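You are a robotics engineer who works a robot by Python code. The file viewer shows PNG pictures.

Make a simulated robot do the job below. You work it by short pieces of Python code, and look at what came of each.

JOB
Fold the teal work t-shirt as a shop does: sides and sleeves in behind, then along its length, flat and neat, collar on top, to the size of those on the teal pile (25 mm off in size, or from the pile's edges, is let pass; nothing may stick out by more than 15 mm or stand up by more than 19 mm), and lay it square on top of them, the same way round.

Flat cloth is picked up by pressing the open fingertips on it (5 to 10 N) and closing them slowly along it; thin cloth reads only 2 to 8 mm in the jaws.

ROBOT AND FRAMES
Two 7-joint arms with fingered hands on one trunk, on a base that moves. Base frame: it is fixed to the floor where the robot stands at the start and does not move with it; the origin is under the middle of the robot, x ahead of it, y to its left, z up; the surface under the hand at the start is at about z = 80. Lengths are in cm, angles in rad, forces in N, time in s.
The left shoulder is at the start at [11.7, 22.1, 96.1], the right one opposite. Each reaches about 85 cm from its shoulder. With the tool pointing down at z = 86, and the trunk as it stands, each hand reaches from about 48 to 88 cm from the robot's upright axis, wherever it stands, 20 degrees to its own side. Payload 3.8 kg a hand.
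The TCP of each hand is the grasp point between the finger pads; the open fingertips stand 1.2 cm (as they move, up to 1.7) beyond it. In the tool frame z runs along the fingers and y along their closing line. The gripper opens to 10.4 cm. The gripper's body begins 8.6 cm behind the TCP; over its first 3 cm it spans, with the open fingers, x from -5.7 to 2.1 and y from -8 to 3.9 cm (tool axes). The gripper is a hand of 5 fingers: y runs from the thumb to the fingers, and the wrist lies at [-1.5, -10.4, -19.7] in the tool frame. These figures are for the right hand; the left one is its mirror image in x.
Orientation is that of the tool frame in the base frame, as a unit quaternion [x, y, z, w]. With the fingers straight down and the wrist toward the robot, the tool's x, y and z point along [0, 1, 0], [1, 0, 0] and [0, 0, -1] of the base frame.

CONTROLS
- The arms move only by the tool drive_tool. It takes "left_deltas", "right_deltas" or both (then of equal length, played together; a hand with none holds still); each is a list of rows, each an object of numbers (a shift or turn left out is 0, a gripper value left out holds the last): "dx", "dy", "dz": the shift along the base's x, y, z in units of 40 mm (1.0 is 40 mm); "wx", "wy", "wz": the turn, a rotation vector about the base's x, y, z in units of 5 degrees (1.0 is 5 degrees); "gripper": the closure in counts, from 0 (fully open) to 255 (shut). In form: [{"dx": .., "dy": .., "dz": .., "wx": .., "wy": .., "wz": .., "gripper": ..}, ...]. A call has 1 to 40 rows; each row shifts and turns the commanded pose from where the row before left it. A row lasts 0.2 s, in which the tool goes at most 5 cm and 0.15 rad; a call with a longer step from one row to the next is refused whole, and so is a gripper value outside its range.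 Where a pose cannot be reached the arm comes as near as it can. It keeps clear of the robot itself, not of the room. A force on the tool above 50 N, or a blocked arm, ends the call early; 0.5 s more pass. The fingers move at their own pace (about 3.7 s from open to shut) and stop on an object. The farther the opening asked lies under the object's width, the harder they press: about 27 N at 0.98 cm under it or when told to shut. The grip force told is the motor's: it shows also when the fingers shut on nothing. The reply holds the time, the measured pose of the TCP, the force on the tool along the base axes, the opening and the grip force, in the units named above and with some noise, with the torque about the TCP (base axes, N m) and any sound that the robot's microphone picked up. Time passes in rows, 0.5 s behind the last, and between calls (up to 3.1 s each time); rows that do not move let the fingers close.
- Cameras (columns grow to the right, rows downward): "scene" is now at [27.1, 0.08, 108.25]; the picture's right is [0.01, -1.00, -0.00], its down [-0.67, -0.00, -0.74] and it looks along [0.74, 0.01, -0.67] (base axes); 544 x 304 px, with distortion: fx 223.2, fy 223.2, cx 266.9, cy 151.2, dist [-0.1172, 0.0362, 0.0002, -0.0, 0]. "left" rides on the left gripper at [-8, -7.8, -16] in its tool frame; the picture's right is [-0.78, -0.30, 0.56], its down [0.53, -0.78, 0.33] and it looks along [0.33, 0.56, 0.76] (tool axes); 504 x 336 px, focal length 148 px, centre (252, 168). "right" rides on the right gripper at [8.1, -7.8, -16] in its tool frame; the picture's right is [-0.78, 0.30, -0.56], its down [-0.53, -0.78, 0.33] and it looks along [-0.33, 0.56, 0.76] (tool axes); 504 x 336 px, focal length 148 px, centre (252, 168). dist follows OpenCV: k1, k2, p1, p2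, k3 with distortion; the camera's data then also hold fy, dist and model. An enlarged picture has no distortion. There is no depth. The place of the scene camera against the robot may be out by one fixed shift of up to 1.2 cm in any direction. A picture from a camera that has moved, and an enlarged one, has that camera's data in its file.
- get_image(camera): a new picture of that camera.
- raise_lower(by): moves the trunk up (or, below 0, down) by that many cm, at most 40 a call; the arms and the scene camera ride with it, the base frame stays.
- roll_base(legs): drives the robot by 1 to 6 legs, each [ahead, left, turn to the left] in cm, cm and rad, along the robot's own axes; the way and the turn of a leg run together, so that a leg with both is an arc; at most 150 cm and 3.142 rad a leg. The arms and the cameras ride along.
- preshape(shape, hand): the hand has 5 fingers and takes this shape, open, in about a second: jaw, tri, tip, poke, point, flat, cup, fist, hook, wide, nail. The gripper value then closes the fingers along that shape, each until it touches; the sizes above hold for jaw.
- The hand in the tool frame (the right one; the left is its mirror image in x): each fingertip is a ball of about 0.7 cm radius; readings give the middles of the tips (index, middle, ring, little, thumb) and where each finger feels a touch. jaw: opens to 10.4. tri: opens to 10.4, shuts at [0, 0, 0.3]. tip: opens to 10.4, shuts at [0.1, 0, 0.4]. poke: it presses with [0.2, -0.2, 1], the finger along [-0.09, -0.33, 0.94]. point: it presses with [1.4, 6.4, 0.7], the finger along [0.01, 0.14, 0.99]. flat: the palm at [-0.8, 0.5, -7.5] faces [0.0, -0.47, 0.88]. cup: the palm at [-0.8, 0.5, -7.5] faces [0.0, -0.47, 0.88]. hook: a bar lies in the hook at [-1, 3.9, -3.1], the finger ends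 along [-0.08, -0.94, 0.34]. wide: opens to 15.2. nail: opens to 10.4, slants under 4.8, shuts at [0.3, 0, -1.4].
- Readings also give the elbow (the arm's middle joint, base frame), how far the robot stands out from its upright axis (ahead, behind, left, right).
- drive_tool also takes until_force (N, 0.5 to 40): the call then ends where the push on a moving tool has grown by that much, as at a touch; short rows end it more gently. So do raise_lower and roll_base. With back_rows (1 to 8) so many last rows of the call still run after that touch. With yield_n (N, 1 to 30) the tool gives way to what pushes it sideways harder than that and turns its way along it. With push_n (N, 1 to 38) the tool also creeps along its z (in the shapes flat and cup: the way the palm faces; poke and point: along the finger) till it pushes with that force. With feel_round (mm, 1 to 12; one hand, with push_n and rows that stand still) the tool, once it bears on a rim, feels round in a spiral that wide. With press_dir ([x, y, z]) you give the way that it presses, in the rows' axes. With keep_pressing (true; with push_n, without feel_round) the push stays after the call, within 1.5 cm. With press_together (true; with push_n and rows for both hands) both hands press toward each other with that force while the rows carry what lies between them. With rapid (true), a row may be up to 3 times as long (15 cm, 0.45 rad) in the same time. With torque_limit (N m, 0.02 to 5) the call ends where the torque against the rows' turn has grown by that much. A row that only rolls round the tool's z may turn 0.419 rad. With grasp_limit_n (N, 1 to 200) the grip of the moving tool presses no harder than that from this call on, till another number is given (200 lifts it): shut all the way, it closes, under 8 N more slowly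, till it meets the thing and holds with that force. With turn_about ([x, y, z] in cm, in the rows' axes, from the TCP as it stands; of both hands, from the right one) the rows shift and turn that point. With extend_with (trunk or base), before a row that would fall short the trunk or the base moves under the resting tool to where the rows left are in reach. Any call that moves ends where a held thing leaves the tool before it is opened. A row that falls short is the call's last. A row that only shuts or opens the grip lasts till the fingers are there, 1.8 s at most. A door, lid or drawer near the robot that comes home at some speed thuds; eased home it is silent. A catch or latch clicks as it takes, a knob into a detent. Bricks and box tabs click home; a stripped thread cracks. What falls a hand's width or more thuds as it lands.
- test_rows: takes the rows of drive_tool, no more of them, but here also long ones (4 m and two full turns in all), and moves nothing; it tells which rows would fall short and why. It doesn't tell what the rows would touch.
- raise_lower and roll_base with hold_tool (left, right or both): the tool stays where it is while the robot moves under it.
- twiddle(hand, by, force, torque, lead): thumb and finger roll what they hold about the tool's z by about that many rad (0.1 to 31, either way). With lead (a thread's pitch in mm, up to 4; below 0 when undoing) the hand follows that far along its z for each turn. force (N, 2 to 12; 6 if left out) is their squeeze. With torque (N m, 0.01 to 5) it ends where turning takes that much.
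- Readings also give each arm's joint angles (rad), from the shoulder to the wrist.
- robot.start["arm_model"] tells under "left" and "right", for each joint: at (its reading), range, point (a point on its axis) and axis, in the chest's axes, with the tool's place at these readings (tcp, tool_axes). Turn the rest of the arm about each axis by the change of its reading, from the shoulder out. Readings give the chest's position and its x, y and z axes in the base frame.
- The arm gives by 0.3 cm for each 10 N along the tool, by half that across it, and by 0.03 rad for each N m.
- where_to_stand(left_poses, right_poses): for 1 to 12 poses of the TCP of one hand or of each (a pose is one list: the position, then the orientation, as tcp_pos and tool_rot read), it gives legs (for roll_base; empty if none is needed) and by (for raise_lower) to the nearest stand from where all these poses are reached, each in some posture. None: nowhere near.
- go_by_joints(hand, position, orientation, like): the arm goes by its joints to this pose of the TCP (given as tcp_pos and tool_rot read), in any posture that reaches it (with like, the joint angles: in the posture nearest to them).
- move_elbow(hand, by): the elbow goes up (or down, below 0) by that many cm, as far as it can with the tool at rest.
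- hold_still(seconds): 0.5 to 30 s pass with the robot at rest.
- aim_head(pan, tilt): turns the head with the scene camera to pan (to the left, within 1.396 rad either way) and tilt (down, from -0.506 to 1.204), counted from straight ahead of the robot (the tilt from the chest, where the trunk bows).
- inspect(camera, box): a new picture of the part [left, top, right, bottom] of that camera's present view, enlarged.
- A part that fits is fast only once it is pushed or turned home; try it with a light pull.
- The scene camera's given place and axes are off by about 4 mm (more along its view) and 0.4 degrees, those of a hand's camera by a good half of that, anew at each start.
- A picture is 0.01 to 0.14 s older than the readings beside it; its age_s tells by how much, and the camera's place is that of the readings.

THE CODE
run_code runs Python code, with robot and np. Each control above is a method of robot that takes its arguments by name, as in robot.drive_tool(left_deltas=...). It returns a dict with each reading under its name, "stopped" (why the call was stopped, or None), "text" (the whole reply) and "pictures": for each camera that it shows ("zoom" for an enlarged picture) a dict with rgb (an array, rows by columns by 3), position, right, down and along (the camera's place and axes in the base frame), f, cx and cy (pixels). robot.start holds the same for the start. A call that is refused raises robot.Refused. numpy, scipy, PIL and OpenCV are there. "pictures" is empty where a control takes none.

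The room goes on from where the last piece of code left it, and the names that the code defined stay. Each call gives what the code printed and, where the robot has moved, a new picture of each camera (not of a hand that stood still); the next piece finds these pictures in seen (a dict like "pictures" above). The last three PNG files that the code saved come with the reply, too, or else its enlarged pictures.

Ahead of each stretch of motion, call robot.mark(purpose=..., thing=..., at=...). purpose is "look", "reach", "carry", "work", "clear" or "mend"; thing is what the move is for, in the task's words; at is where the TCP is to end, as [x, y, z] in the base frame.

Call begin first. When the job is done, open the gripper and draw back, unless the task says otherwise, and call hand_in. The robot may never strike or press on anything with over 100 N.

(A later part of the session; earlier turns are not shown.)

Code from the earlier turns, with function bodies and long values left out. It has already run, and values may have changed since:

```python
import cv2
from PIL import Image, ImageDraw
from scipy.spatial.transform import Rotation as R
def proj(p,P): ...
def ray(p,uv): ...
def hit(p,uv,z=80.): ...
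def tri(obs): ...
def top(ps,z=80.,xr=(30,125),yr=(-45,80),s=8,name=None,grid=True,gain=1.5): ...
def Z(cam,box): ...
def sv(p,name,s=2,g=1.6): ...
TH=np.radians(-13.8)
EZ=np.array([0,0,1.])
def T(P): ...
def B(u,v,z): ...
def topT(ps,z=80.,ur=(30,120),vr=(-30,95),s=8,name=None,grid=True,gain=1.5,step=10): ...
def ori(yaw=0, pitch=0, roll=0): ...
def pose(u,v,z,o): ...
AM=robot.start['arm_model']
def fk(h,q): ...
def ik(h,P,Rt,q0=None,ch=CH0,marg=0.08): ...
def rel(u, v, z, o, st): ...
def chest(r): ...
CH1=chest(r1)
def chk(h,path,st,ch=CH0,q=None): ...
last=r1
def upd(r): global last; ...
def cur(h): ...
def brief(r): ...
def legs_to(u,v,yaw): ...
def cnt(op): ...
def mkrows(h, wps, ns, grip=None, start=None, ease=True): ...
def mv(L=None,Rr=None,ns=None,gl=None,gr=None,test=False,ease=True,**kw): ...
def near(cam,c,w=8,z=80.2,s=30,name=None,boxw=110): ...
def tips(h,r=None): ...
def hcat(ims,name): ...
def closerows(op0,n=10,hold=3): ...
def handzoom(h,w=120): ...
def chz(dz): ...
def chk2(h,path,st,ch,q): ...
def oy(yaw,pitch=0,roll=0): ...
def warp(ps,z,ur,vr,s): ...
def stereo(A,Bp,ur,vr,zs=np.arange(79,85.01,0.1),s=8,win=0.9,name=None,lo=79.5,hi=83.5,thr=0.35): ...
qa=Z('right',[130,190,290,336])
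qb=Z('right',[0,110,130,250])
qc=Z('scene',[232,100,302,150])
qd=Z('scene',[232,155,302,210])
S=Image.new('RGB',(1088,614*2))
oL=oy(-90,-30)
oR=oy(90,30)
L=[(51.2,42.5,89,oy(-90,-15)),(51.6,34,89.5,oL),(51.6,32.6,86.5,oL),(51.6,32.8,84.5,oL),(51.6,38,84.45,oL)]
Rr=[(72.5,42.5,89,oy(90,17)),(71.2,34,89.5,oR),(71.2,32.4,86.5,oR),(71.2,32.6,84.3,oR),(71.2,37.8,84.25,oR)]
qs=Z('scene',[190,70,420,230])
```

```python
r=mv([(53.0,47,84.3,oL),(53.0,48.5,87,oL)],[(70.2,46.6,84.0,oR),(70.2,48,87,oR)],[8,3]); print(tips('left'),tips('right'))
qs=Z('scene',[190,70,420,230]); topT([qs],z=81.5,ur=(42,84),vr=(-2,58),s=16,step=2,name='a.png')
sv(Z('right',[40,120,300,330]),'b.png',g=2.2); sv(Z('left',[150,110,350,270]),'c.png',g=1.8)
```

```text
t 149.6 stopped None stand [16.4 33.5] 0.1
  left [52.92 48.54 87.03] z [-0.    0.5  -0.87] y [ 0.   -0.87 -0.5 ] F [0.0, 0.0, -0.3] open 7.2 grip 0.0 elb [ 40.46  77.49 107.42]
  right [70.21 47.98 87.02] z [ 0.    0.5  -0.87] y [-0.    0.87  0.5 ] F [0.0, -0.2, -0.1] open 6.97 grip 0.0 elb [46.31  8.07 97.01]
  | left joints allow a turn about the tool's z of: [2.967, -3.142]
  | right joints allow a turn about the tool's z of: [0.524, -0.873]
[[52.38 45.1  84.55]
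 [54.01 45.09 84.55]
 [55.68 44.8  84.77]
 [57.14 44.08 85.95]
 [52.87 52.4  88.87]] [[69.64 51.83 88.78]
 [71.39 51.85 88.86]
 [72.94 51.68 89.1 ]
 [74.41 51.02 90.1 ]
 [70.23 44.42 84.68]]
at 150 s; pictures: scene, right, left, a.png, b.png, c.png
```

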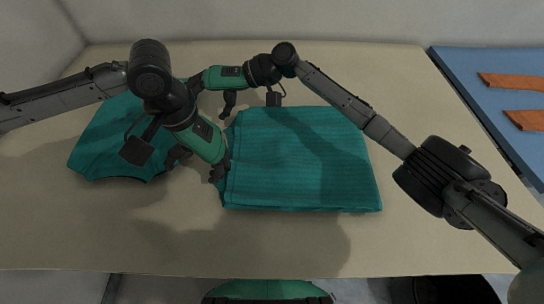

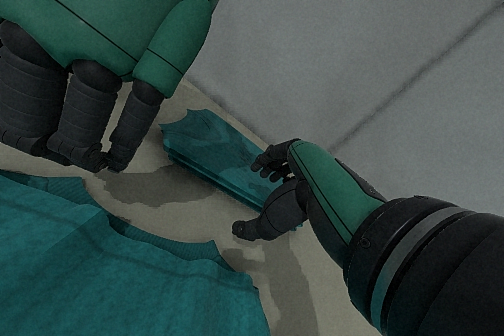

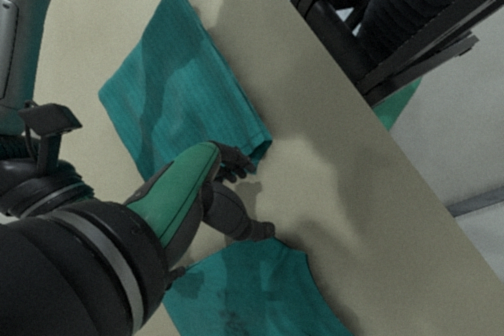

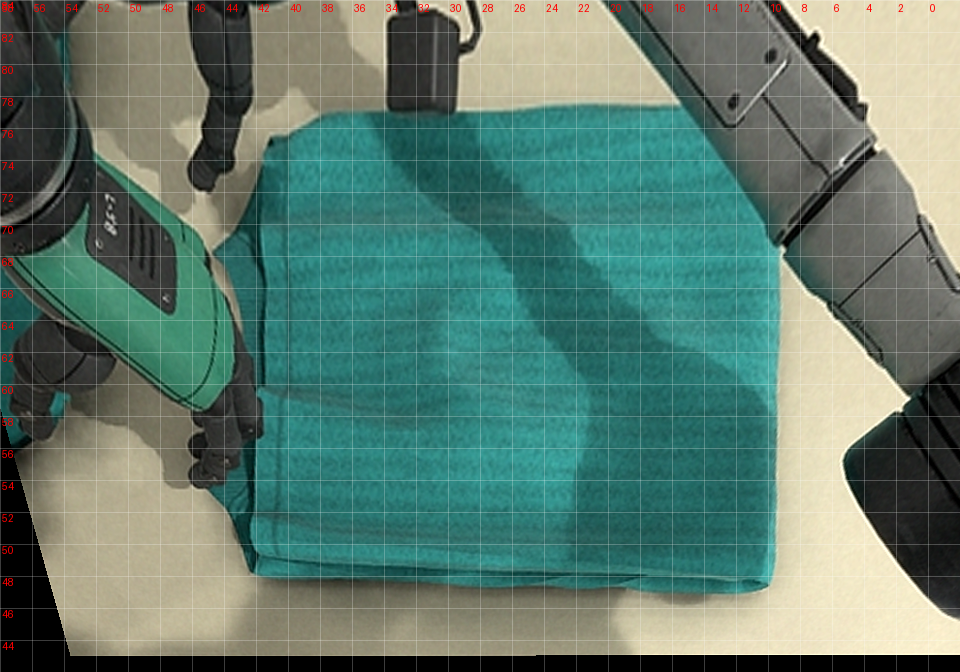

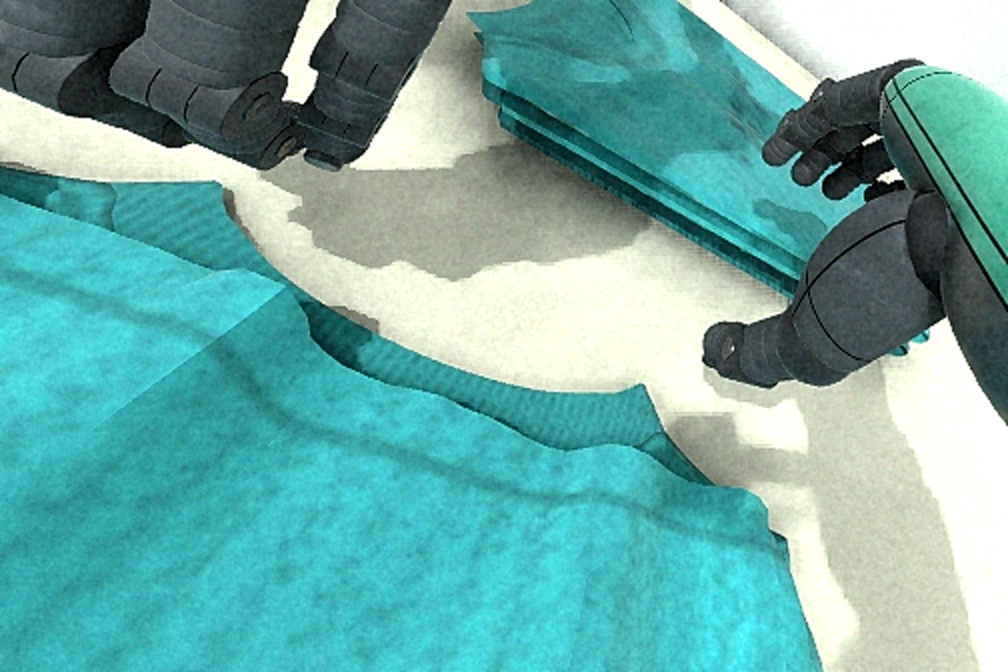

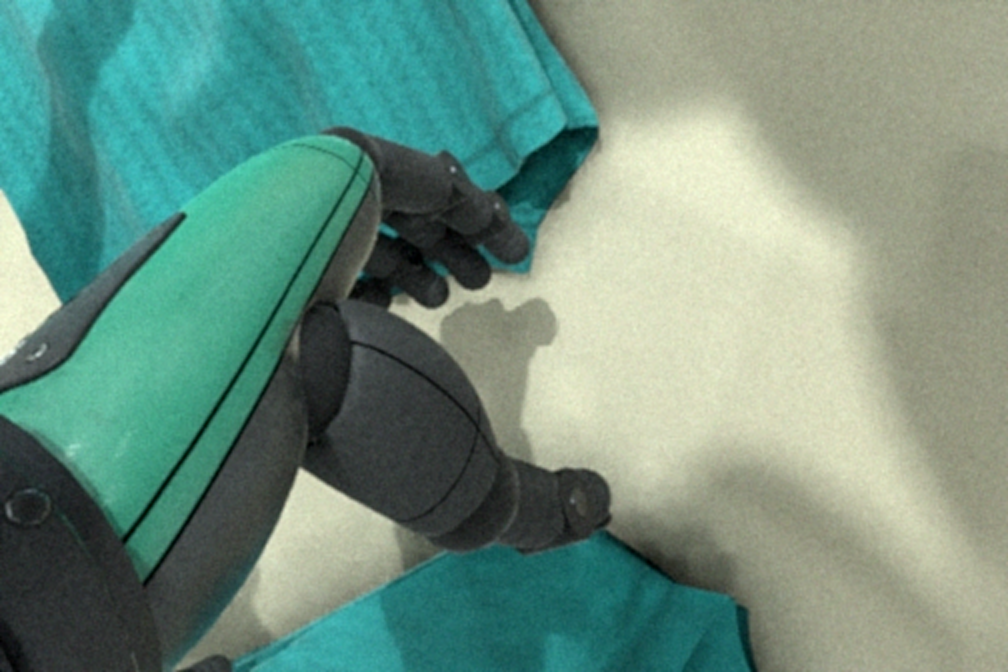

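```python
qa=Z('left',[235,125,295,175]); qb=Z('right',[200,225,290,325]); qc=Z('scene',[205,175,265,215])
sv(qa,'a.png',g=2); sv(qc,'b.png',g=2)
CHn=chest(last)
def path_check(st,ch):
    PL=[(50.5,45,84,oy(90,-35)),(50.5,40.5,82.6,oy(90,-35)),(50.5,40.5,82.2,oy(90,0))]
    PR=[(73.5,44,84,oy(90,-35)),(73.5,39.5,82.6,oy(90,-35)),(73.5,39.5,82.2,oy(90,0))]
    a,qa_=chk2('left',PL,st,CHn,[1.2,1.0,-1.0,1.8,1.3,-1.7,0.8]); b,qb_=chk2('right',PR,st,CHn,last['right_joint angles'])
    PL=[(50.5,38,103,oy(90,0))]; PR=[(73.5,37,103,oy(90,0))]
    for t in (0,.25,.5,.75,1):
        c=np.array([62,38])*(1-t)+np.array([85,67.8])*t; yw=90*(1-t); d=11.5*np.array([-np.sin(np.radians(yw)),np.cos(np.radians(yw))])
        PL.append((*(c+d),119,oy(yw,15*t))); PR.append((*(c-d),119,oy(yw,15*t)))
    for u,z,p in ((78,108,25),(66,96,35),(58,86,45),(50,86,40)):
        PL.append((u,79.3,z,oy(0,p))); PR.append((u,56.3,z,oy(0,p)))
    c,qc_=chk2('left',PL,st,ch,qa_[-1]); d,qd_=chk2('right',PR,st,ch,qb_[-1])
    Rb=R.from_rotvec((TH+np.radians(st[2]))*EZ)
    elb=[T(Rb.apply(ch[1]@fk('left',q)[2][3]+ch[0])+B(st[0],st[1],0))[1] for q in qc_]
    print(st,'pick',a,b,np.round(qa_[1],1),np.round(qb_[1],1)); print('    L',c,'R',d,'elb',max(elb))
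for st in [(17,42,20),(17,45,25),(14,45,25),(17,40,30),(17,46,10)]: path_check(st,CH1)
```

```text
(17, 42, 20) pick [0.0, 0.0, 3.2] [0.0, 0.0, 0.0] [ 1.1  0.1 -1.3  1.9  1.  -1.9  2.8] [ 1.4  0.7 -1.3  1.5  1.3 -1.6 -0.5]
    L [2.4, 1.6, 0.0, 0.0, 0.0, 0.0, 0.0, 0.0, 0.0, 0.0] R [0.0, 0.0, 0.0, 0.0, 0.0, 0.0, 0.0, 0.0, 0.0, 0.0] elb 90.09
(17, 45, 25) pick [0.0, 0.0, 5.3] [0.0, 0.0, 0.0] [ 1.1 -0.1 -1.4  1.8  1.  -1.9  2.8] [ 1.2  0.9 -1.2  1.6  1.3 -1.6 -0.5]
    L [6.1, 5.4, 0.0, 0.0, 0.0, 0.1, 0.0, 0.0, 0.0, 0.0] R [0.0, 0.0, 0.0, 0.0, 0.0, 0.0, 0.0, 0.0, 0.0, 0.0] elb 91.18
(14, 45, 25) pick [0.0, 0.0, 5.3] [0.0, 0.0, 0.0] [ 1.1 -0.1 -1.3  1.6  0.9 -1.9  2.7] [ 1.3  0.9 -1.2  1.5  1.3 -1.5 -0.6]
    L [6.7, 6.3, 0.0, 0.0, 0.0, 2.6, 5.8, 14.0, 12.1, 16.7] R [0.0, 0.0, 0.0, 0.0, 0.0, 0.0, 0.0, 0.0, 0.0, 0.0] elb 78.99
(17, 40, 30) pick [0.0, 0.0, 3.2] [0.0, 0.0, 0.0] [ 1.1 -0.  -1.4  1.8  1.  -1.9  2.7] [ 1.2  0.9 -1.2  1.6  1.3 -1.6 -0.4]
    L [4.2, 3.3, 0.0, 0.0, 0.0, 2.9, 5.1, 12.6, 10.8, 15.0] R [0.0, 0.0, 0.0, 0.0, 0.0, 0.0, 0.0, 0.0, 0.0, 0.0] elb 76.47
(17, 46, 10) pick [0.8, 1.1, 5.0] [0.0, 0.0, 0.0] [ 1.   0.2 -1.3  1.9  0.9 -1.9  2.9] [ 1.4  0.5 -1.3  1.3  1.3 -1.5 -0.6]
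    L [3.3, 1.4, 0.0, 0.0, 0.0, 0.0, 0.0, 0.0, 0.0, 0.0] R [0.0, 0.0, 0.0, 0.0, 0.0, 0.0, 0.0, 0.0, 0.0, 0.0] elb 96.38
at 150 s; pictures: a.png, b.png
```

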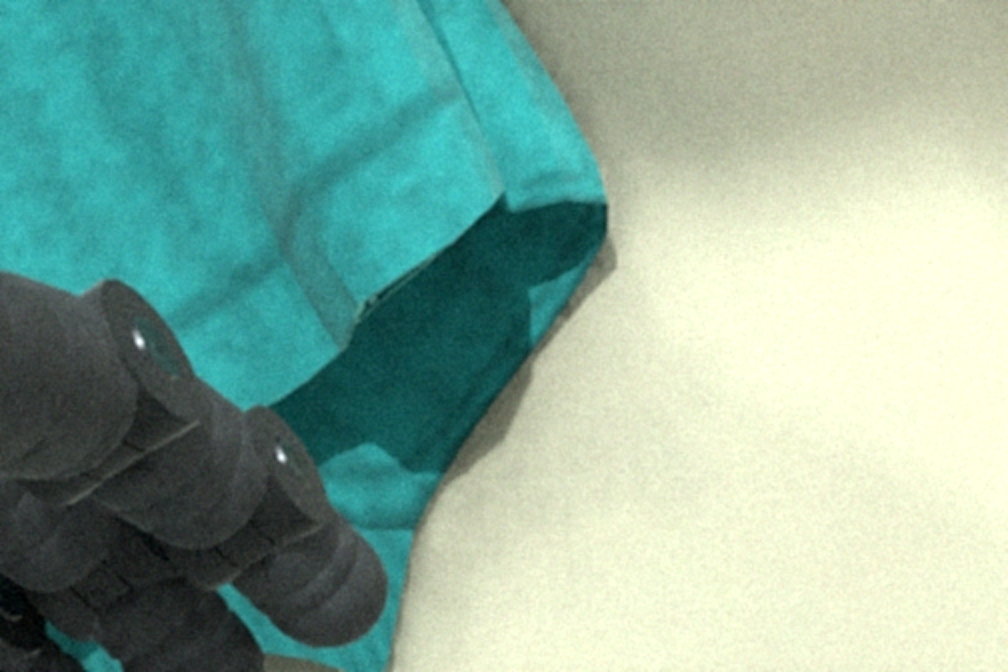

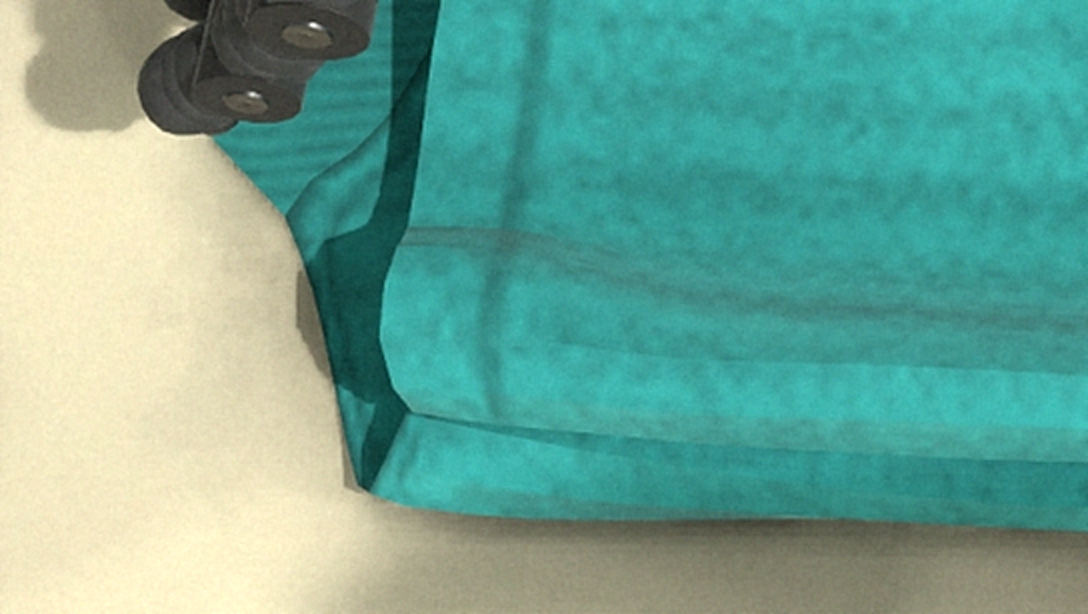

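```python
def limm(h,qs):
    rg=np.array(AM[h]['range']); return round(float(np.minimum(qs-rg[:,0],rg[:,1]-qs).min()),2)
def pick_check(st,ch,yl=90):
    PL=[(50.8,47,86,oy(yl,-30)),(50.8,43,83,oy(yl,-30)),(50.8,39.5,82.2,oy(yl,-20)),(50.8,39.5,90,oy(yl,-20)),(50.8,38,104,oy(yl,-10))]
    PR=[(73.5,46,86,oy(90,-30)),(73.5,42,83,oy(90,-30)),(73.5,38.5,82.2,oy(90,-20)),(73.5,38.5,90,oy(90,-20)),(73.5,37,104,oy(90,-10))]
    a,qa_=chk2('left',PL,st,ch,[1.2,0.6,-1.2,1.8,1.2,-1.7,2.0]); b,qb_=chk2('right',PR,st,ch,[1.2,0.9,-1.2,1.6,1.3,-1.6,-0.4])
    print(st,a,limm('left',qa_),np.round(qa_[2],1),b,limm('right',qb_),np.round(qb_[2],1))
for ch in (CHn,CH1):
    for st in [(16,33,0),(16,33,25),(16,25,25),(16,20,35),(18,15,45),(16,25,45),(18,20,55)]: pick_check(st,ch)
    print()
```

```text
(16, 33, 0) [0.0, 0.0, 3.0, 4.4, 0.0] 0.08 [ 1.2  0.7 -1.4  2.1  1.1 -1.9  2.9] [2.6, 0.8, 0.0, 0.0, 0.0] 0.08 [ 1.5 -0.  -1.5  0.8  1.6 -1.3 -0.8]
(16, 33, 25) [0.0, 0.0, 0.0, 0.0, 0.0] 0.08 [ 1.4  0.1 -1.5  1.8  1.1 -1.9  2.8] [0.0, 0.0, 0.0, 0.0, 0.0] 0.36 [ 1.2  0.7 -1.1  1.5  1.3 -1.4 -0.5]
(16, 25, 25) [0.0, 0.0, 0.0, 0.0, 0.0] 0.08 [ 1.3  0.3 -1.5  1.9  1.1 -1.9  2.7] [0.0, 0.0, 0.0, 0.0, 0.0] 0.38 [ 1.3  0.5 -1.2  1.3  1.3 -1.4 -0.5]
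(16, 20, 35) [0.0, 0.0, 0.0, 0.0, 0.0] 0.08 [ 1.3  0.3 -1.4  1.8  1.  -1.9  2.4] [0.0, 0.0, 0.0, 0.0, 0.0] 0.39 [ 1.3  0.6 -1.1  1.3  1.3 -1.4 -0.4]
(18, 15, 45) [0.0, 0.0, 0.0, 0.0, 0.0] 0.08 [ 1.3  0.2 -1.4  1.8  0.9 -1.9  2.2] [0.0, 0.0, 0.0, 0.0, 0.0] 0.41 [ 1.2  0.8 -1.1  1.5  1.3 -1.3 -0.2]
(16, 25, 45) [0.0, 0.0, 0.0, 0.0, 0.0] 0.08 [ 1.3 -0.1 -1.5  1.7  1.  -1.9  2.4] [0.0, 0.0, 0.0, 0.0, 0.0] 0.44 [ 1.1  1.1 -1.1  1.7  1.4 -1.3 -0.3]
(18, 20, 55) [0.0, 0.0, 0.0, 0.0, 0.0] 0.08 [ 1.3 -0.1 -1.5  1.6  0.9 -1.9  2.2] [0.0, 0.0, 0.0, 0.0, 0.0] 0.46 [ 1.1  1.3 -1.1  1.8  1.4 -1.2 -0.2]

(16, 33, 0) [0.0, 0.0, 0.0, 0.0, 4.2] 0.08 [ 0.8  0.5 -1.4  1.8  0.8 -1.8  2.9] [6.6, 5.5, 3.2, 1.3, 1.7] 0.08 [ 1.2 -0.3 -1.4  0.2  1.5 -1.  -1.2]
(16, 33, 25) [0.0, 0.0, 0.0, 0.0, 0.0] 0.08 [ 0.9  0.1 -1.6  1.5  0.8 -1.7  2.6] [0.0, 0.0, 0.0, 0.0, 0.0] 0.53 [ 1.   0.5 -1.2  1.   1.3 -1.1 -0.8]
(16, 25, 25) [0.0, 0.0, 0.0, 0.0, 0.0] 0.08 [ 0.9  0.3 -1.5  1.6  0.8 -1.7  2.5] [2.8, 1.7, 1.2, 3.3, 0.0] 0.08 [ 1.2 -0.1 -1.2  0.1  1.4 -1.1 -1.1]
(16, 20, 35) [0.0, 0.0, 0.0, 0.0, 0.0] 0.08 [ 1.   0.2 -1.6  1.5  0.8 -1.6  2.3] [2.5, 1.1, 2.1, 4.1, 0.0] 0.08 [ 1.2  0.  -1.1  0.1  1.4 -1.1 -1. ]
(18, 15, 45) [0.0, 0.0, 0.0, 0.0, 0.0] 0.08 [ 1.   0.2 -1.6  1.4  0.8 -1.5  2.1] [1.2, 0.2, 3.8, 5.9, 0.0] 0.08 [ 1.2  0.1 -1.1  0.1  1.4 -1.1 -0.9]
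(16, 25, 45) [0.0, 0.0, 0.0, 0.0, 0.0] 0.08 [ 1.  -0.1 -1.6  1.3  0.8 -1.6  2.3] [0.0, 0.0, 0.0, 0.0, 0.0] 0.75 [ 0.9  0.9 -1.2  1.3  1.3 -1.  -0.5]
(18, 20, 55) [0.0, 0.0, 0.0, 0.0, 0.0] 0.08 [ 1.  -0.1 -1.7  1.3  0.8 -1.5  2.1] [0.0, 0.0, 0.0, 0.0, 0.0] 0.7 [ 0.8  1.  -1.2  1.4  1.3 -0.9 -0.3]
at 150 s; pictures: none, as the robot has not moved
```

```python
def oh(h,yaw,pitch,out=0): return ori(yaw,pitch)*R.from_rotvec(np.radians(-out if h=='left' else out)*np.array([0,1.,0]))
robot.mark(purpose='reach',thing='folded t-shirt (shoulder corners)',at=list(B(50.7,47,86)))
L=[(51.5,49,91,oy(-70,-28)),(50,50,93,oy(0,-20))]; Rr=[(72,48,90,oy(86,20)),(76,47,92,oy(80,0))]
mv(L,Rr,[3,9],test=True)
r=mv(L,Rr,[3,9])
F_l=[Z('left',b) for b in ([250,40,450,180],[250,150,450,290])]
F_sc=[Z('scene',b) for b in ([205,95,305,165],[205,150,305,220],[295,95,395,165],[295,150,395,220])]
r=upd(robot.raise_lower(by=9,hold_tool='both'))
r=upd(robot.roll_base(legs=legs_to(16.5,31,28),hold_tool='both')); brief(r)
r=upd(robot.preshape(shape='tri',hand='left')); r=upd(robot.preshape(shape='tri',hand='right')); print(r['left_fingertips'],r['right_fingertips'],r['left_opening'])
hcat(F_l,'a.png')
```

```text
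every row is in reach
left fingertips at the last pose, as now bent (base frame): [[64.1, 35.1, 91.2], [64.5, 36.8, 91.2], [65.1, 38.4, 91.6], [66.0, 39.6, 92.8], [56.5, 37.6, 94.2]]
right fingertips at the last pose, as now bent (base frame): [[86.2, 31.6, 91.7], [87.7, 30.9, 91.7], [89.3, 30.3, 92.1], [90.5, 29.6, 93.3], [83.3, 23.6, 91.7]]
t 152.5 stopped None stand [16.4 33.5] 0.1
  left [50.06 50.02 93.06] z [-0.34  0.   -0.94] y [ 0.94  0.   -0.34] F [0.1, 0.0, -0.1] open 7.2 grip 0.1 elb [ 34.82  81.66 110.41]
  right [75.96 47.   92.  ] z [ 0.    0.01 -1.  ] y [0.18 0.98 0.01] F [-0.8, 0.0, 0.0] open 6.97 grip 0.0 elb [ 50.74  14.83 108.79]
  | left joints allow a turn about the tool's z of: [4.014, -2.269]
  | right joints allow a turn about the tool's z of: [1.92, -0.175]
t 158.6 stopped None stand [16.22 30.94] 28.2
  left [49.96 50.22 93.01] z [-0.34  0.   -0.94] y [ 0.94 -0.   -0.34] F [0.0, 0.0, 0.0] open 7.2 grip 0.0 elb [ 24.45  75.72 113.61]
  right [75.9  47.21 92.04] z [-0.  0. -1.] y [0.18 0.98 0.  ] F [-0.5, 0.1, 0.0] open 6.97 grip 0.1 elb [ 57.63   9.01 112.51]
[[-0.85, 5.77, 0.3], [0.91, 5.84, 0.43], [2.52, -0.69, -5.63], [3.54, -0.94, -6.12], [0.02, -6.02, 0.27]] [[0.93, 5.76, 0.29], [-0.97, 5.78, 0.43], [-2.57, -0.66, -5.16], [-3.72, -0.88, -5.78], [0.01, -5.98, 0.21]] 10.14
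at 160 s; pictures: scene, right, left, a.png
```

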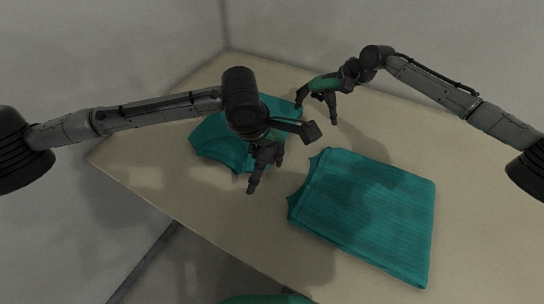

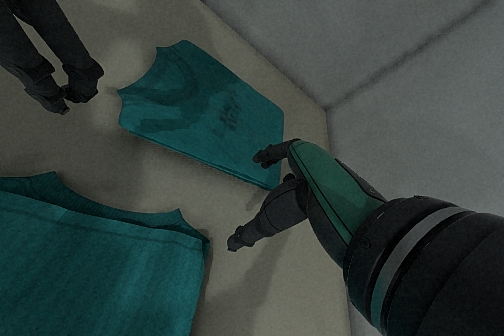

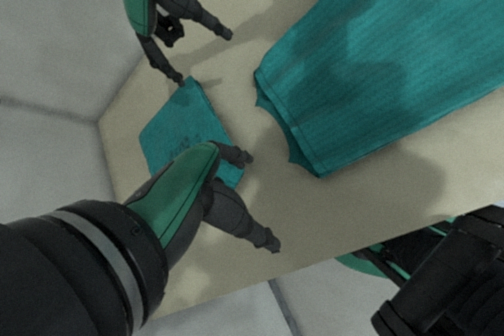

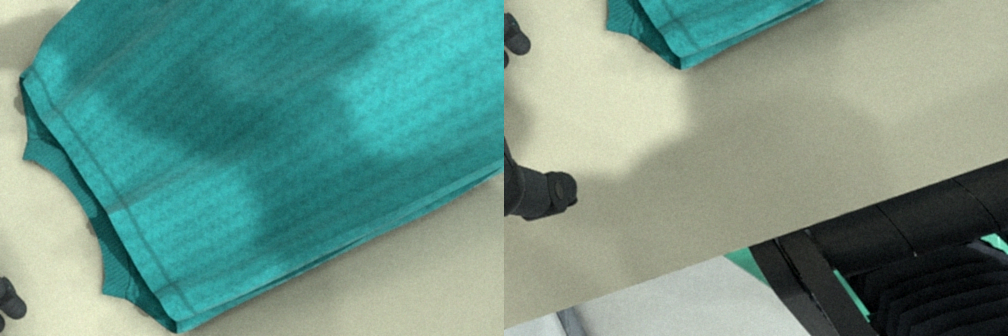

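```python
def zc(cam,P,w,p=None):
    p=p or robot.get_image(camera=cam)['pictures'][cam]
    uv=proj(p,B(*P)); H,W=p['rgb'].shape[:2]; bh=w*H/W
    l=int(np.clip(uv[0]-w/2,0,W-w)); t=int(np.clip(uv[1]-bh/2,0,H-bh)); return Z(cam,[l,t,l+w,int(t+bh)])
def grid(ims,name,cols=2,g=2.0,s=1.5):
    ims=[Image.fromarray(cv2.resize(np.clip(255*(i['rgb']/255.)**0.8*g*0.8,0,255).astype(np.uint8),None,fx=s,fy=s,interpolation=cv2.INTER_CUBIC)) for i in ims]
    w=max(i.width for i in ims); h=max(i.height for i in ims); S=Image.new('RGB',(w*cols,h*((len(ims)+cols-1)//cols)))
    for k,i in enumerate(ims): S.paste(i,(w*(k%cols),h*(k//cols)))
    S.save(name)
nl=zc('left',(51,41,81),84); fl=zc('left',(73,41,81),84); nr=zc('right',(51,41,81),84); fr=zc('right',(73,41,81),100)
grid([nl,fl,nr,fr],'a.png')
G_sc=[Z('scene',b) for b in ([280,140,400,210],[280,195,400,265],[340,160,450,230],[340,220,450,295])]
Hh,cf,I=stereo(F_sc,G_sc,(44,80),(5,48),zs=np.arange(79,86,0.1),s=16,lo=79.5,hi=84,name='b.png',thr=0.3)
topT(G_sc,z=81.5,ur=(42,84),vr=(2,52),s=16,step=2,name='c.png')
```

```text
at 160 s; pictures: a.png, b.png, c.png
```

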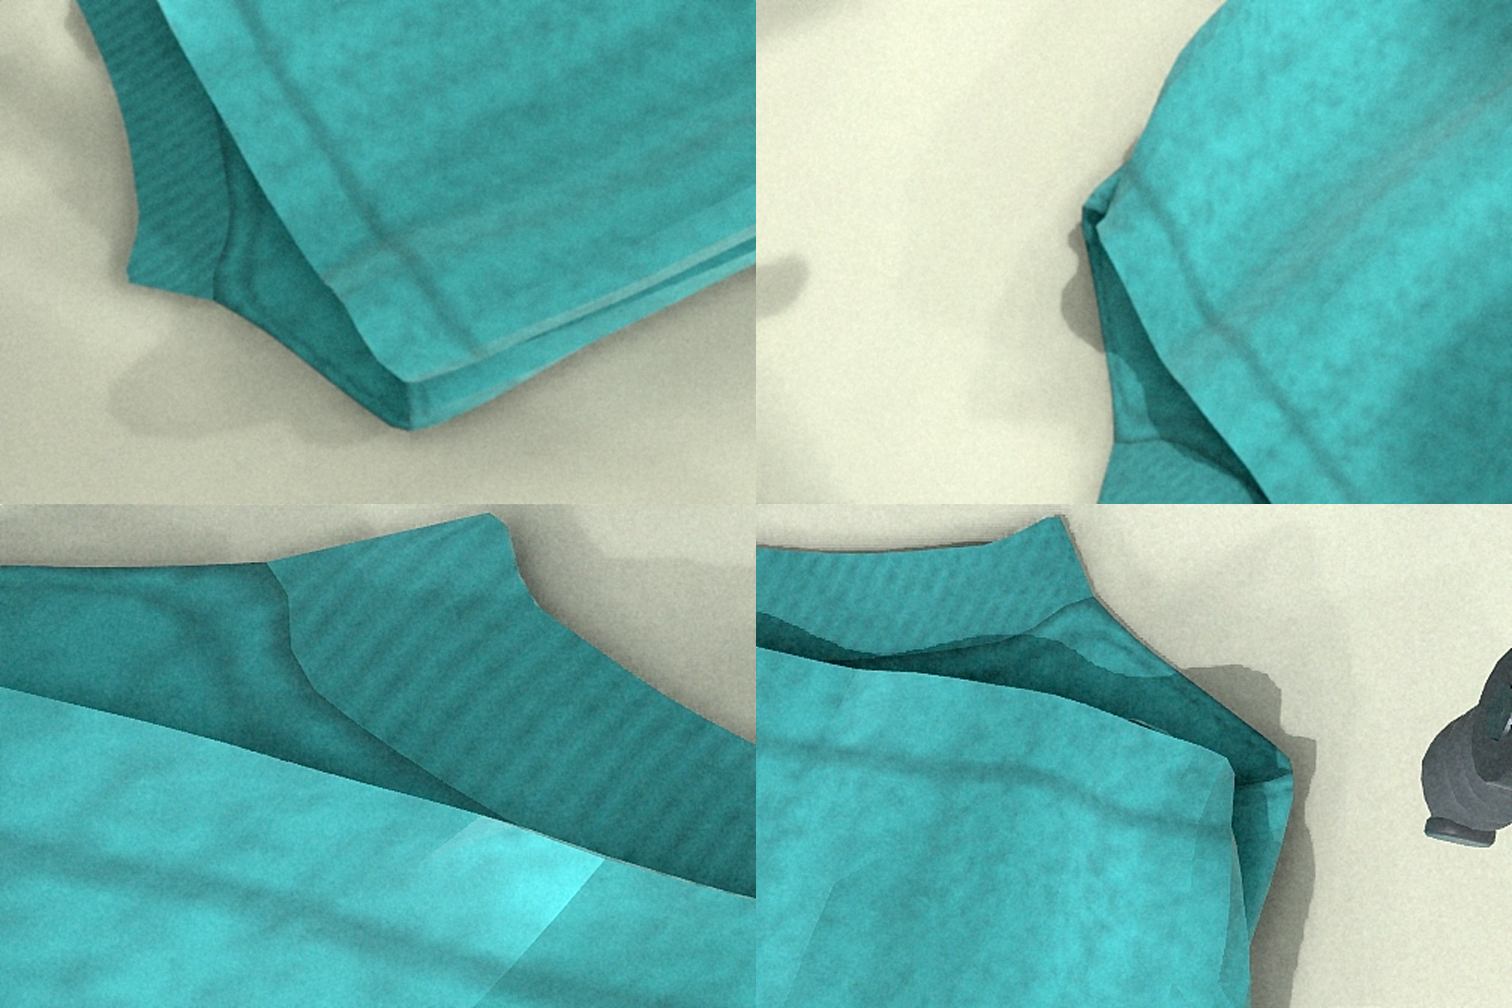

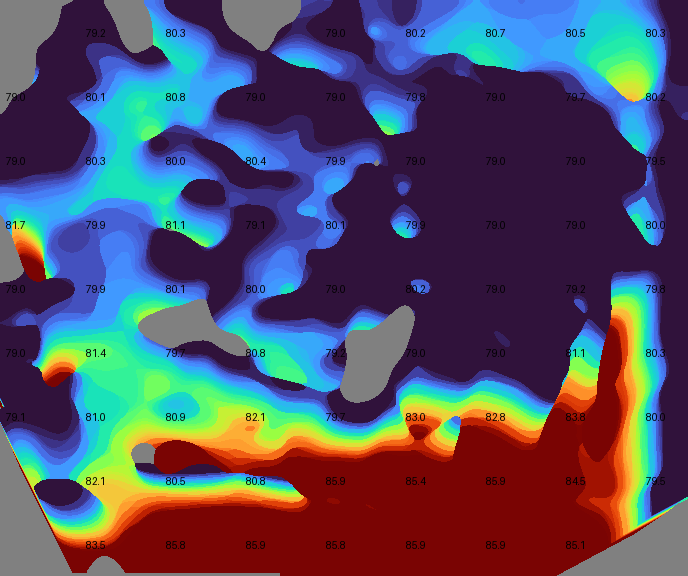

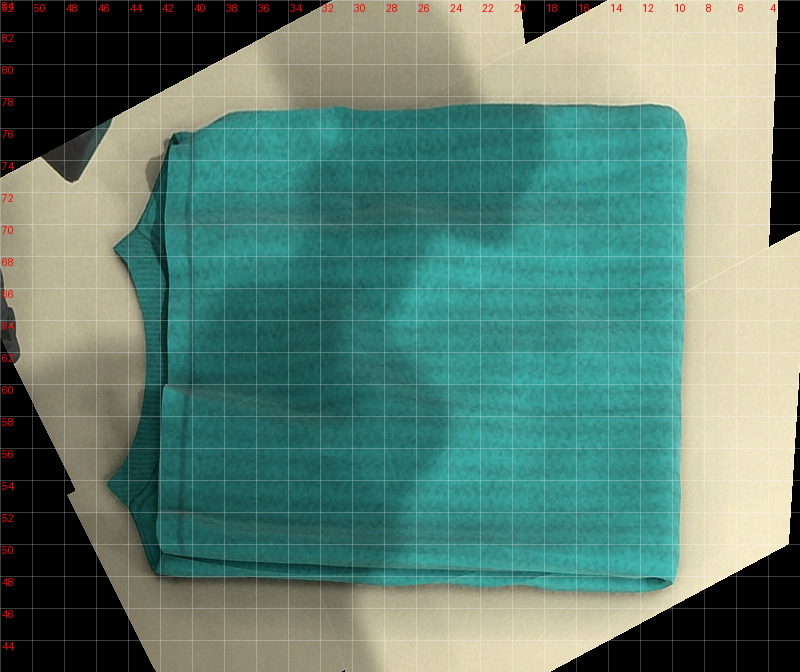

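```python
def sc_obs(u,v,z=81.5):
    for p in G_sc:
        uv=proj(p,B(u,v,z))
        if 5<uv[0]<539 and 5<uv[1]<302: return (p,uv)
def tp(px,py): return sc_obs(84-py/16,52-px/16)
k=1/1.5
for nm,obs in {'far shoulder':[(fl,np.array([1083-756,208])*k),(fr,np.array([1292-756,772-504])*k)],
 'far hem':[(fl,np.array([1098-756,228])*k),(fr,np.array([1230-756,760-504])*k)],
 'far collar seam':[(fl,np.array([1114-756,441])*k),(fr,np.array([1093-756,597-504])*k)],
 'near collar tip':[(nl,np.array([128,277])*k),(nr,np.array([492,514-504])*k)],
 'near collar seam':[(nl,np.array([213,299])*k),(nr,np.array([268,562-504])*k)],
 'near shoulder':[(nl,np.array([412,430])*k),tp(158,573)],
 'near hem':[(nl,np.array([410,382])*k),tp(163,551)],
 'near collar tip sc':[(nl,np.array([128,277])*k),tp(107,485)]}.items():
    X,e=tri(obs); print(nm,T(X),e)
H_l=[Z('left',b) for b in ([245,60,395,160],[265,110,415,210],[300,0,450,100],[350,40,500,140])]
Hh,cf,I=stereo(H_l,G_sc,(44,80),(5,48),zs=np.arange(79,86,0.1),s=16,lo=79.5,hi=84,thr=0.3)
H_r=[Z('right',b) for b in ([0,160,140,260],[100,190,240,290],[0,240,140,336],[100,240,240,336])]
Hh,cf,I2=stereo(H_r,G_sc,(44,80),(5,48),zs=np.arange(79,86,0.1),s=16,lo=79.5,hi=84,thr=0.3)
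hcat([I,I2],'a.png')
hcat([topT([nl],z=81,ur=(45,57),vr=(36,48),s=50,step=1),topT([fr],z=81,ur=(67,79),vr=(36,48),s=50,step=1)],'b.png')
```

```text
far shoulder [76.86 41.38 79.18] [array([-0.5,  0.4]), array([-0.1,  0.7])]
far hem [74.98 41.38 80.37] [array([-0.3,  0.2]), array([-0. ,  0.3])]
far collar seam [71.35 44.13 78.33] [array([-1.2,  0.8]), array([-0.6,  1.5])]
near collar tip [53.89 46.   78.75] [array([-2.4,  1.2]), array([-3.7,  3.6])]
near collar seam [52.41 44.66 78.59] [array([-2.4,  1.2]), array([-4.3,  3.8])]
near shoulder [47.78 42.27 82.38] [array([ 6.6, -5.7]), array([-4. , -1.2])]
near hem [48.56 41.82 83.7 ] [array([ 6.3, -5.9]), array([-3.9, -1. ])]
near collar tip sc [53.25 45.32 82.34] [array([ 3.7, -3.1]), array([-2.4, -0.9])]
at 160 s; pictures: a.png, b.png
```

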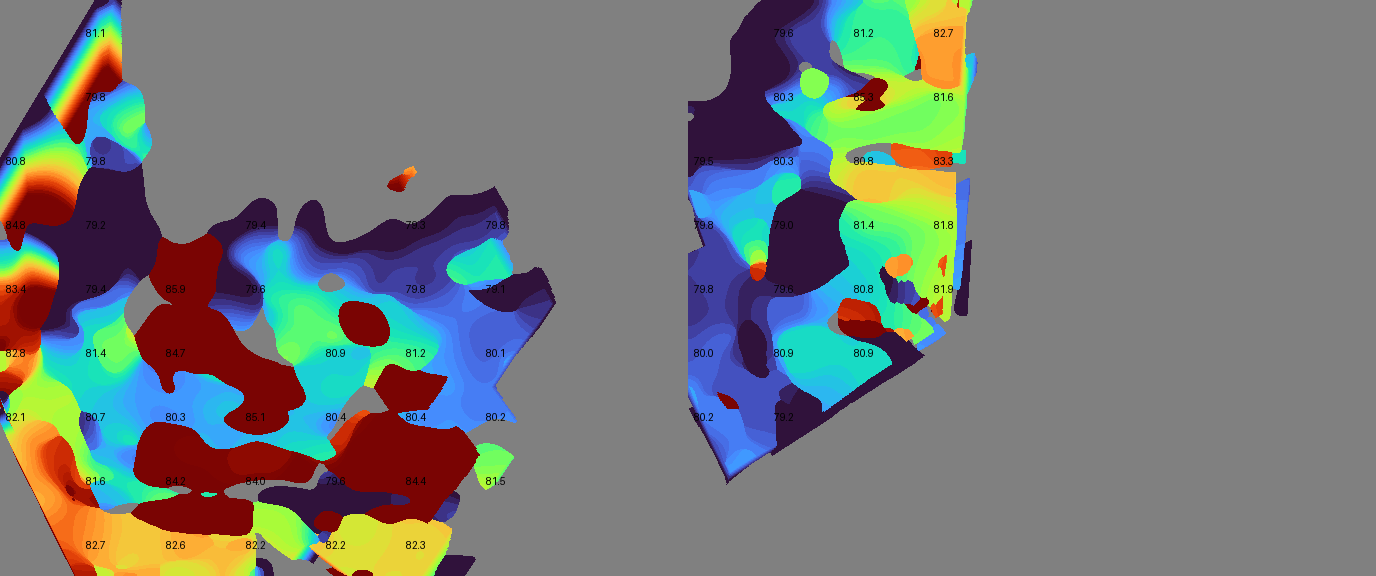

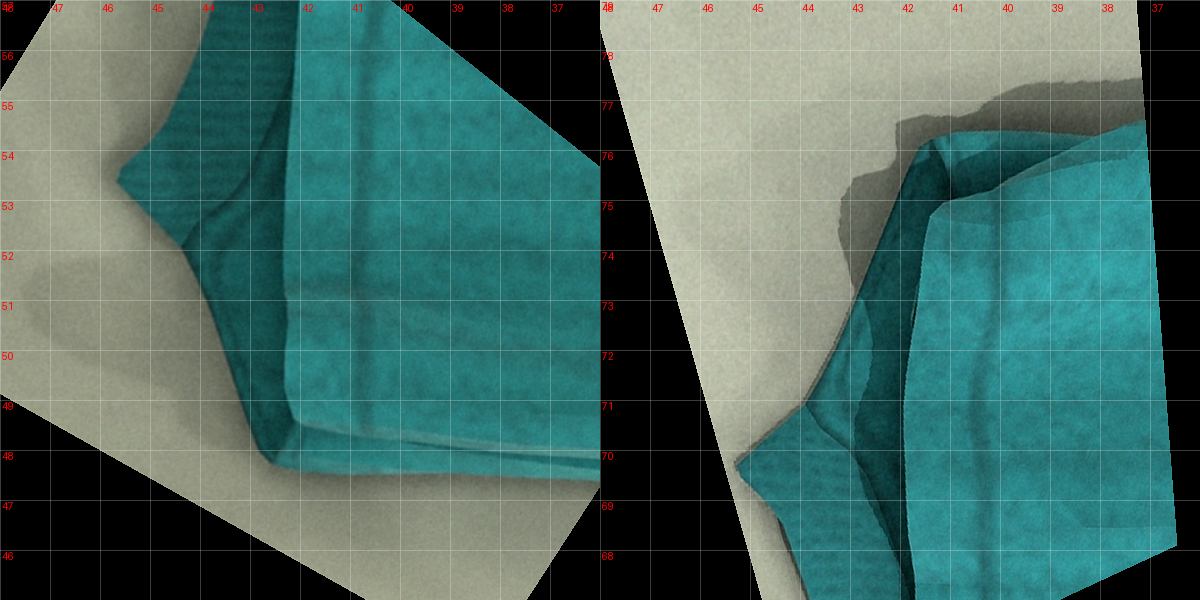

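```python
for yl,out in ((90,0),(84,2),(80,4)):
    print(yl,out)
    L=[(49,46,90,oh('left',50,-10,out)),(50.7,39.9,86,oh('left',yl,3,out)),(50.7,39.9,81.5,oh('left',yl,3,out)),(50.7,39,92,oh('left',yl,-10,out)),(50.7,38,106,oh('left',yl,-15,out))]
    Rr=[(75,44,90,oh('right',85,0,out)),(73.2,39.3,86,oh('right',90,3,out)),(73.2,39.3,81.5,oh('right',90,3,out)),(73.2,38.4,92,oh('right',90,-10,out)),(73.2,37.4,106,oh('right',90,-15,out))]
    mv(L,Rr,[8,8,3,5,5],test=True)
```

```text
90 0
every row is in reach
left fingertips at the last pose, as now bent (base frame): [[60.4, 30.0, 104.2], [58.7, 30.4, 104.1], [56.1, 26.1, 111.6], [55.0, 26.3, 112.2], [56.9, 19.1, 107.4]]
right fingertips at the last pose, as now bent (base frame): [[80.4, 24.4, 104.2], [82.2, 24.0, 104.1], [82.6, 18.9, 111.2], [83.7, 18.6, 111.9], [78.6, 13.3, 107.4]]
84 2
every row is in reach
left fingertips at the last pose, as now bent (base frame): [[60.9, 29.7, 104.3], [59.3, 30.3, 104.1], [56.0, 26.4, 111.5], [54.9, 26.7, 112.0], [56.3, 19.3, 107.4]]
right fingertips at the last pose, as now bent (base frame): [[80.4, 24.4, 104.3], [82.2, 24.0, 104.1], [82.7, 18.8, 111.1], [83.9, 18.5, 111.7], [78.6, 13.3, 107.4]]
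80 4
every row is in reach
left fingertips at the last pose, as now bent (base frame): [[61.3, 29.5, 104.3], [59.7, 30.2, 104.1], [55.9, 26.6, 111.4], [54.9, 27.0, 111.9], [56.0, 19.4, 107.4]]
right fingertips at the last pose, as now bent (base frame): [[80.4, 24.5, 104.3], [82.1, 24.0, 104.1], [82.9, 18.8, 111.1], [84.1, 18.4, 111.6], [78.6, 13.3, 107.4]]
at 160 s; pictures: scene
```

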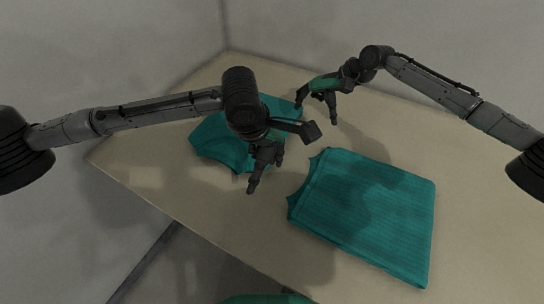

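```python
OL=oh('left',85,3,1); OR=oh('right',90,3,1)
L=[(49,46,90,oh('left',50,-10,1)),(50.7,39.9,85.3,OL)]
Rr=[(75,44,90,oh('right',85,0,1)),(73.2,39.3,85.3,OR)]
r=mv(L,Rr,[8,8],gl=cnt(5.1),gr=cnt(5.1)); print(tips('left'),tips('right'))
ql,Il=near('left',(51,41),z=80.8,w=7,s=36); qr,Ir=near('right',(73,41),z=80.8,w=7,s=36)
hcat([Il,Ir],'b.png'); hcat([ql,qr],'c.png')
```

```text
t 164.1 stopped None stand [16.22 30.94] 28.2
  left [50.69 39.87 85.38] z [ 0.02  0.05 -1.  ] y [0.09 0.99 0.05] F [-0.2, -0.1, -0.1] open 5.04 grip 0.1 elb [ 36.09  58.51 111.91]
  right [73.21 39.28 85.37] z [-0.01  0.06 -1.  ] y [-0.    1.    0.06] F [-0.3, 0.1, -0.3] open 5.02 grip 0.0 elb [ 54.94   2.28 110.11]
  | left joints allow a turn about the tool's z of: [2.618, -0.349]
  | right joints allow a turn about the tool's z of: [3.84, -1.396]
[[51.81 43.01 85.12]
 [50.07 43.15 85.13]
 [48.06 39.15 90.75]
 [46.8  39.09 91.46]
 [50.43 36.59 84.85]] [[72.3  42.44 85.17]
 [74.11 42.53 85.18]
 [75.81 38.33 90.78]
 [76.94 38.08 91.38]
 [73.15 36.13 84.82]]
at 164 s; pictures: scene, right, left, b.png, c.png
```

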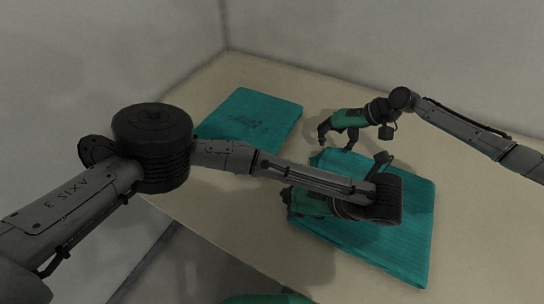

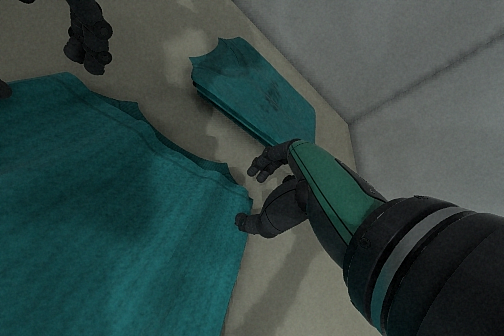

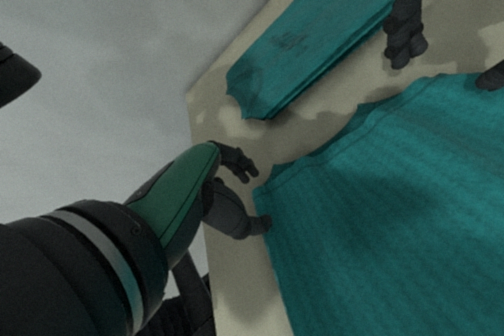

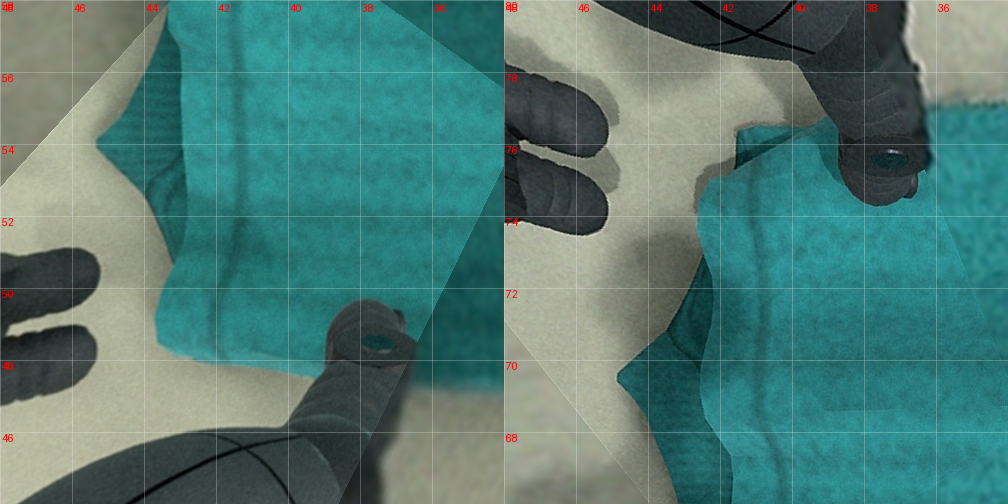

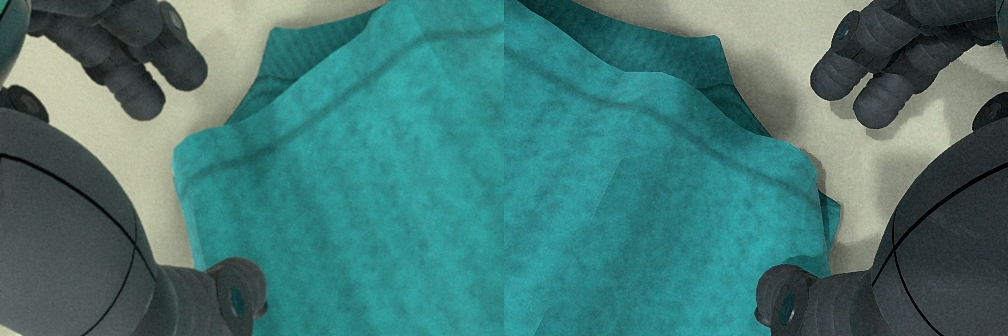

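```python
robot.mark(purpose='work',thing='folded t-shirt (pinch both shoulder corners)',at=list(B(51.1,39.9,81.5)))
OL=oh('left',85,1.5,0); OR=oh('right',90,1.5,0)
r=mv([(51.1,40.1,83.2,OL),(51.1,39.95,81.9,OL)],[(73.1,39.5,83.2,OR),(73.1,39.3,81.8,OR)],[3,3],until_force=3)
r=upd(robot.drive_tool(left_deltas=[{'dx':0}]*6,right_deltas=[{'dx':0}]*6,push_n=7)); brief(r); print(tips('left'),tips('right'))
hcat([handzoom('left',160),handzoom('right',160)],'a.png')
cr=closerows(5.1,13,3)
r=upd(robot.drive_tool(left_deltas=cr,right_deltas=cr,push_n=7,grasp_limit_n=17)); brief(r); print(tips('left'),tips('right'))
hcat([handzoom('left',160),handzoom('right',160)],'b.png')
```

```text
t 166.5 stopped stopped in row 6 (right hand): the force on the tool changed by as much as was asked; the commanded pose now lies on the row's line, as far along as the tool got stand [16.22 30.94] 28.2
  left [51.13 40.   82.02] z [ 0.    0.02 -1.  ] y [0.09 1.   0.02] F [-0.1, 0.0, 2.0] open 5.02 grip 0.2 elb [ 34.47  58.4  107.9 ]
  right [73.1  39.35 81.92] z [-0.    0.02 -1.  ] y [-0.    1.    0.02] F [-0.6, 0.2, 2.1] open 4.99 grip 0.0 elb [ 54.76   3.38 109.01]
  | left joints allow a turn about the tool's z of: [2.618, -0.349]
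  | right joints allow a turn about the tool's z of: [3.665, -1.222]
  | stopped in row 6 (right hand): the force on the tool changed by as much as was asked; the commanded pose now lies on the row's line, as far along as the tool got
t 168.4 stopped None stand [16.22 30.94] 28.2
  left [51.11 39.94 81.86] z [ 0.    0.01 -1.  ] y [0.09 1.   0.01] F [0.6, 0.7, 7.6] open 5.07 grip 0.1 elb [ 34.37  58.36 107.81]
  right [73.1  39.4  81.78] z [-0.    0.02 -1.  ] y [-0.    1.    0.02] F [-0.1, 0.8, 6.6] open 5.07 grip 0.1 elb [ 54.86   3.5  108.91]
  | left_mean force: [0.31, 0.46, 4.97]
  | right_mean force: [-0.32, 0.74, 4.71]
  | left joints allow a turn about the tool's z of: [2.618, -0.349]
  | right joints allow a turn about the tool's z of: [2.793, -1.222]
[[52.22 43.07 81.47]
 [50.48 43.21 81.49]
 [48.55 39.42 87.29]
 [47.31 39.39 88.02]
 [50.84 36.64 81.46]] [[72.2  42.56 81.45]
 [74.01 42.64 81.48]
 [75.61 38.67 87.26]
 [76.73 38.43 87.88]
 [73.09 35.98 81.43]]
t 175.3 stopped None stand [16.22 30.94] 28.2
  left [51.06 39.89 81.68] z [ 0.    0.02 -1.  ] y [0.09 1.   0.02] F [-0.6, 0.3, 7.2] open 1.22 grip 17.1 elb [ 34.42  58.19 107.7 ]
  right [73.07 39.28 81.54] z [-0.    0.02 -1.  ] y [-0.    1.    0.02] F [-0.9, -1.5, 7.1] open 1.01 grip 16.6 elb [ 54.76   3.37 108.8 ]
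  | left_mean force: [-0.11, 0.15, 6.74]
  | right_mean force: [-0.7, -0.62, 6.65]
  | left joints allow a turn about the tool's z of: [2.618, -0.349]
  | right joints allow a turn about the tool's z of: [2.793, -1.222]
[[51.97 41.11 81.47]
 [50.22 41.14 81.41]
 [48.6  39.56 88.23]
 [47.31 39.46 88.66]
 [51.1  39.18 81.61]] [[72.2  40.38 81.24]
 [73.92 40.55 81.29]
 [75.46 38.74 88.12]
 [76.71 38.5  88.51]
 [72.98 38.72 81.41]]
at 177 s; pictures: scene, right, left, a.png, b.png
```

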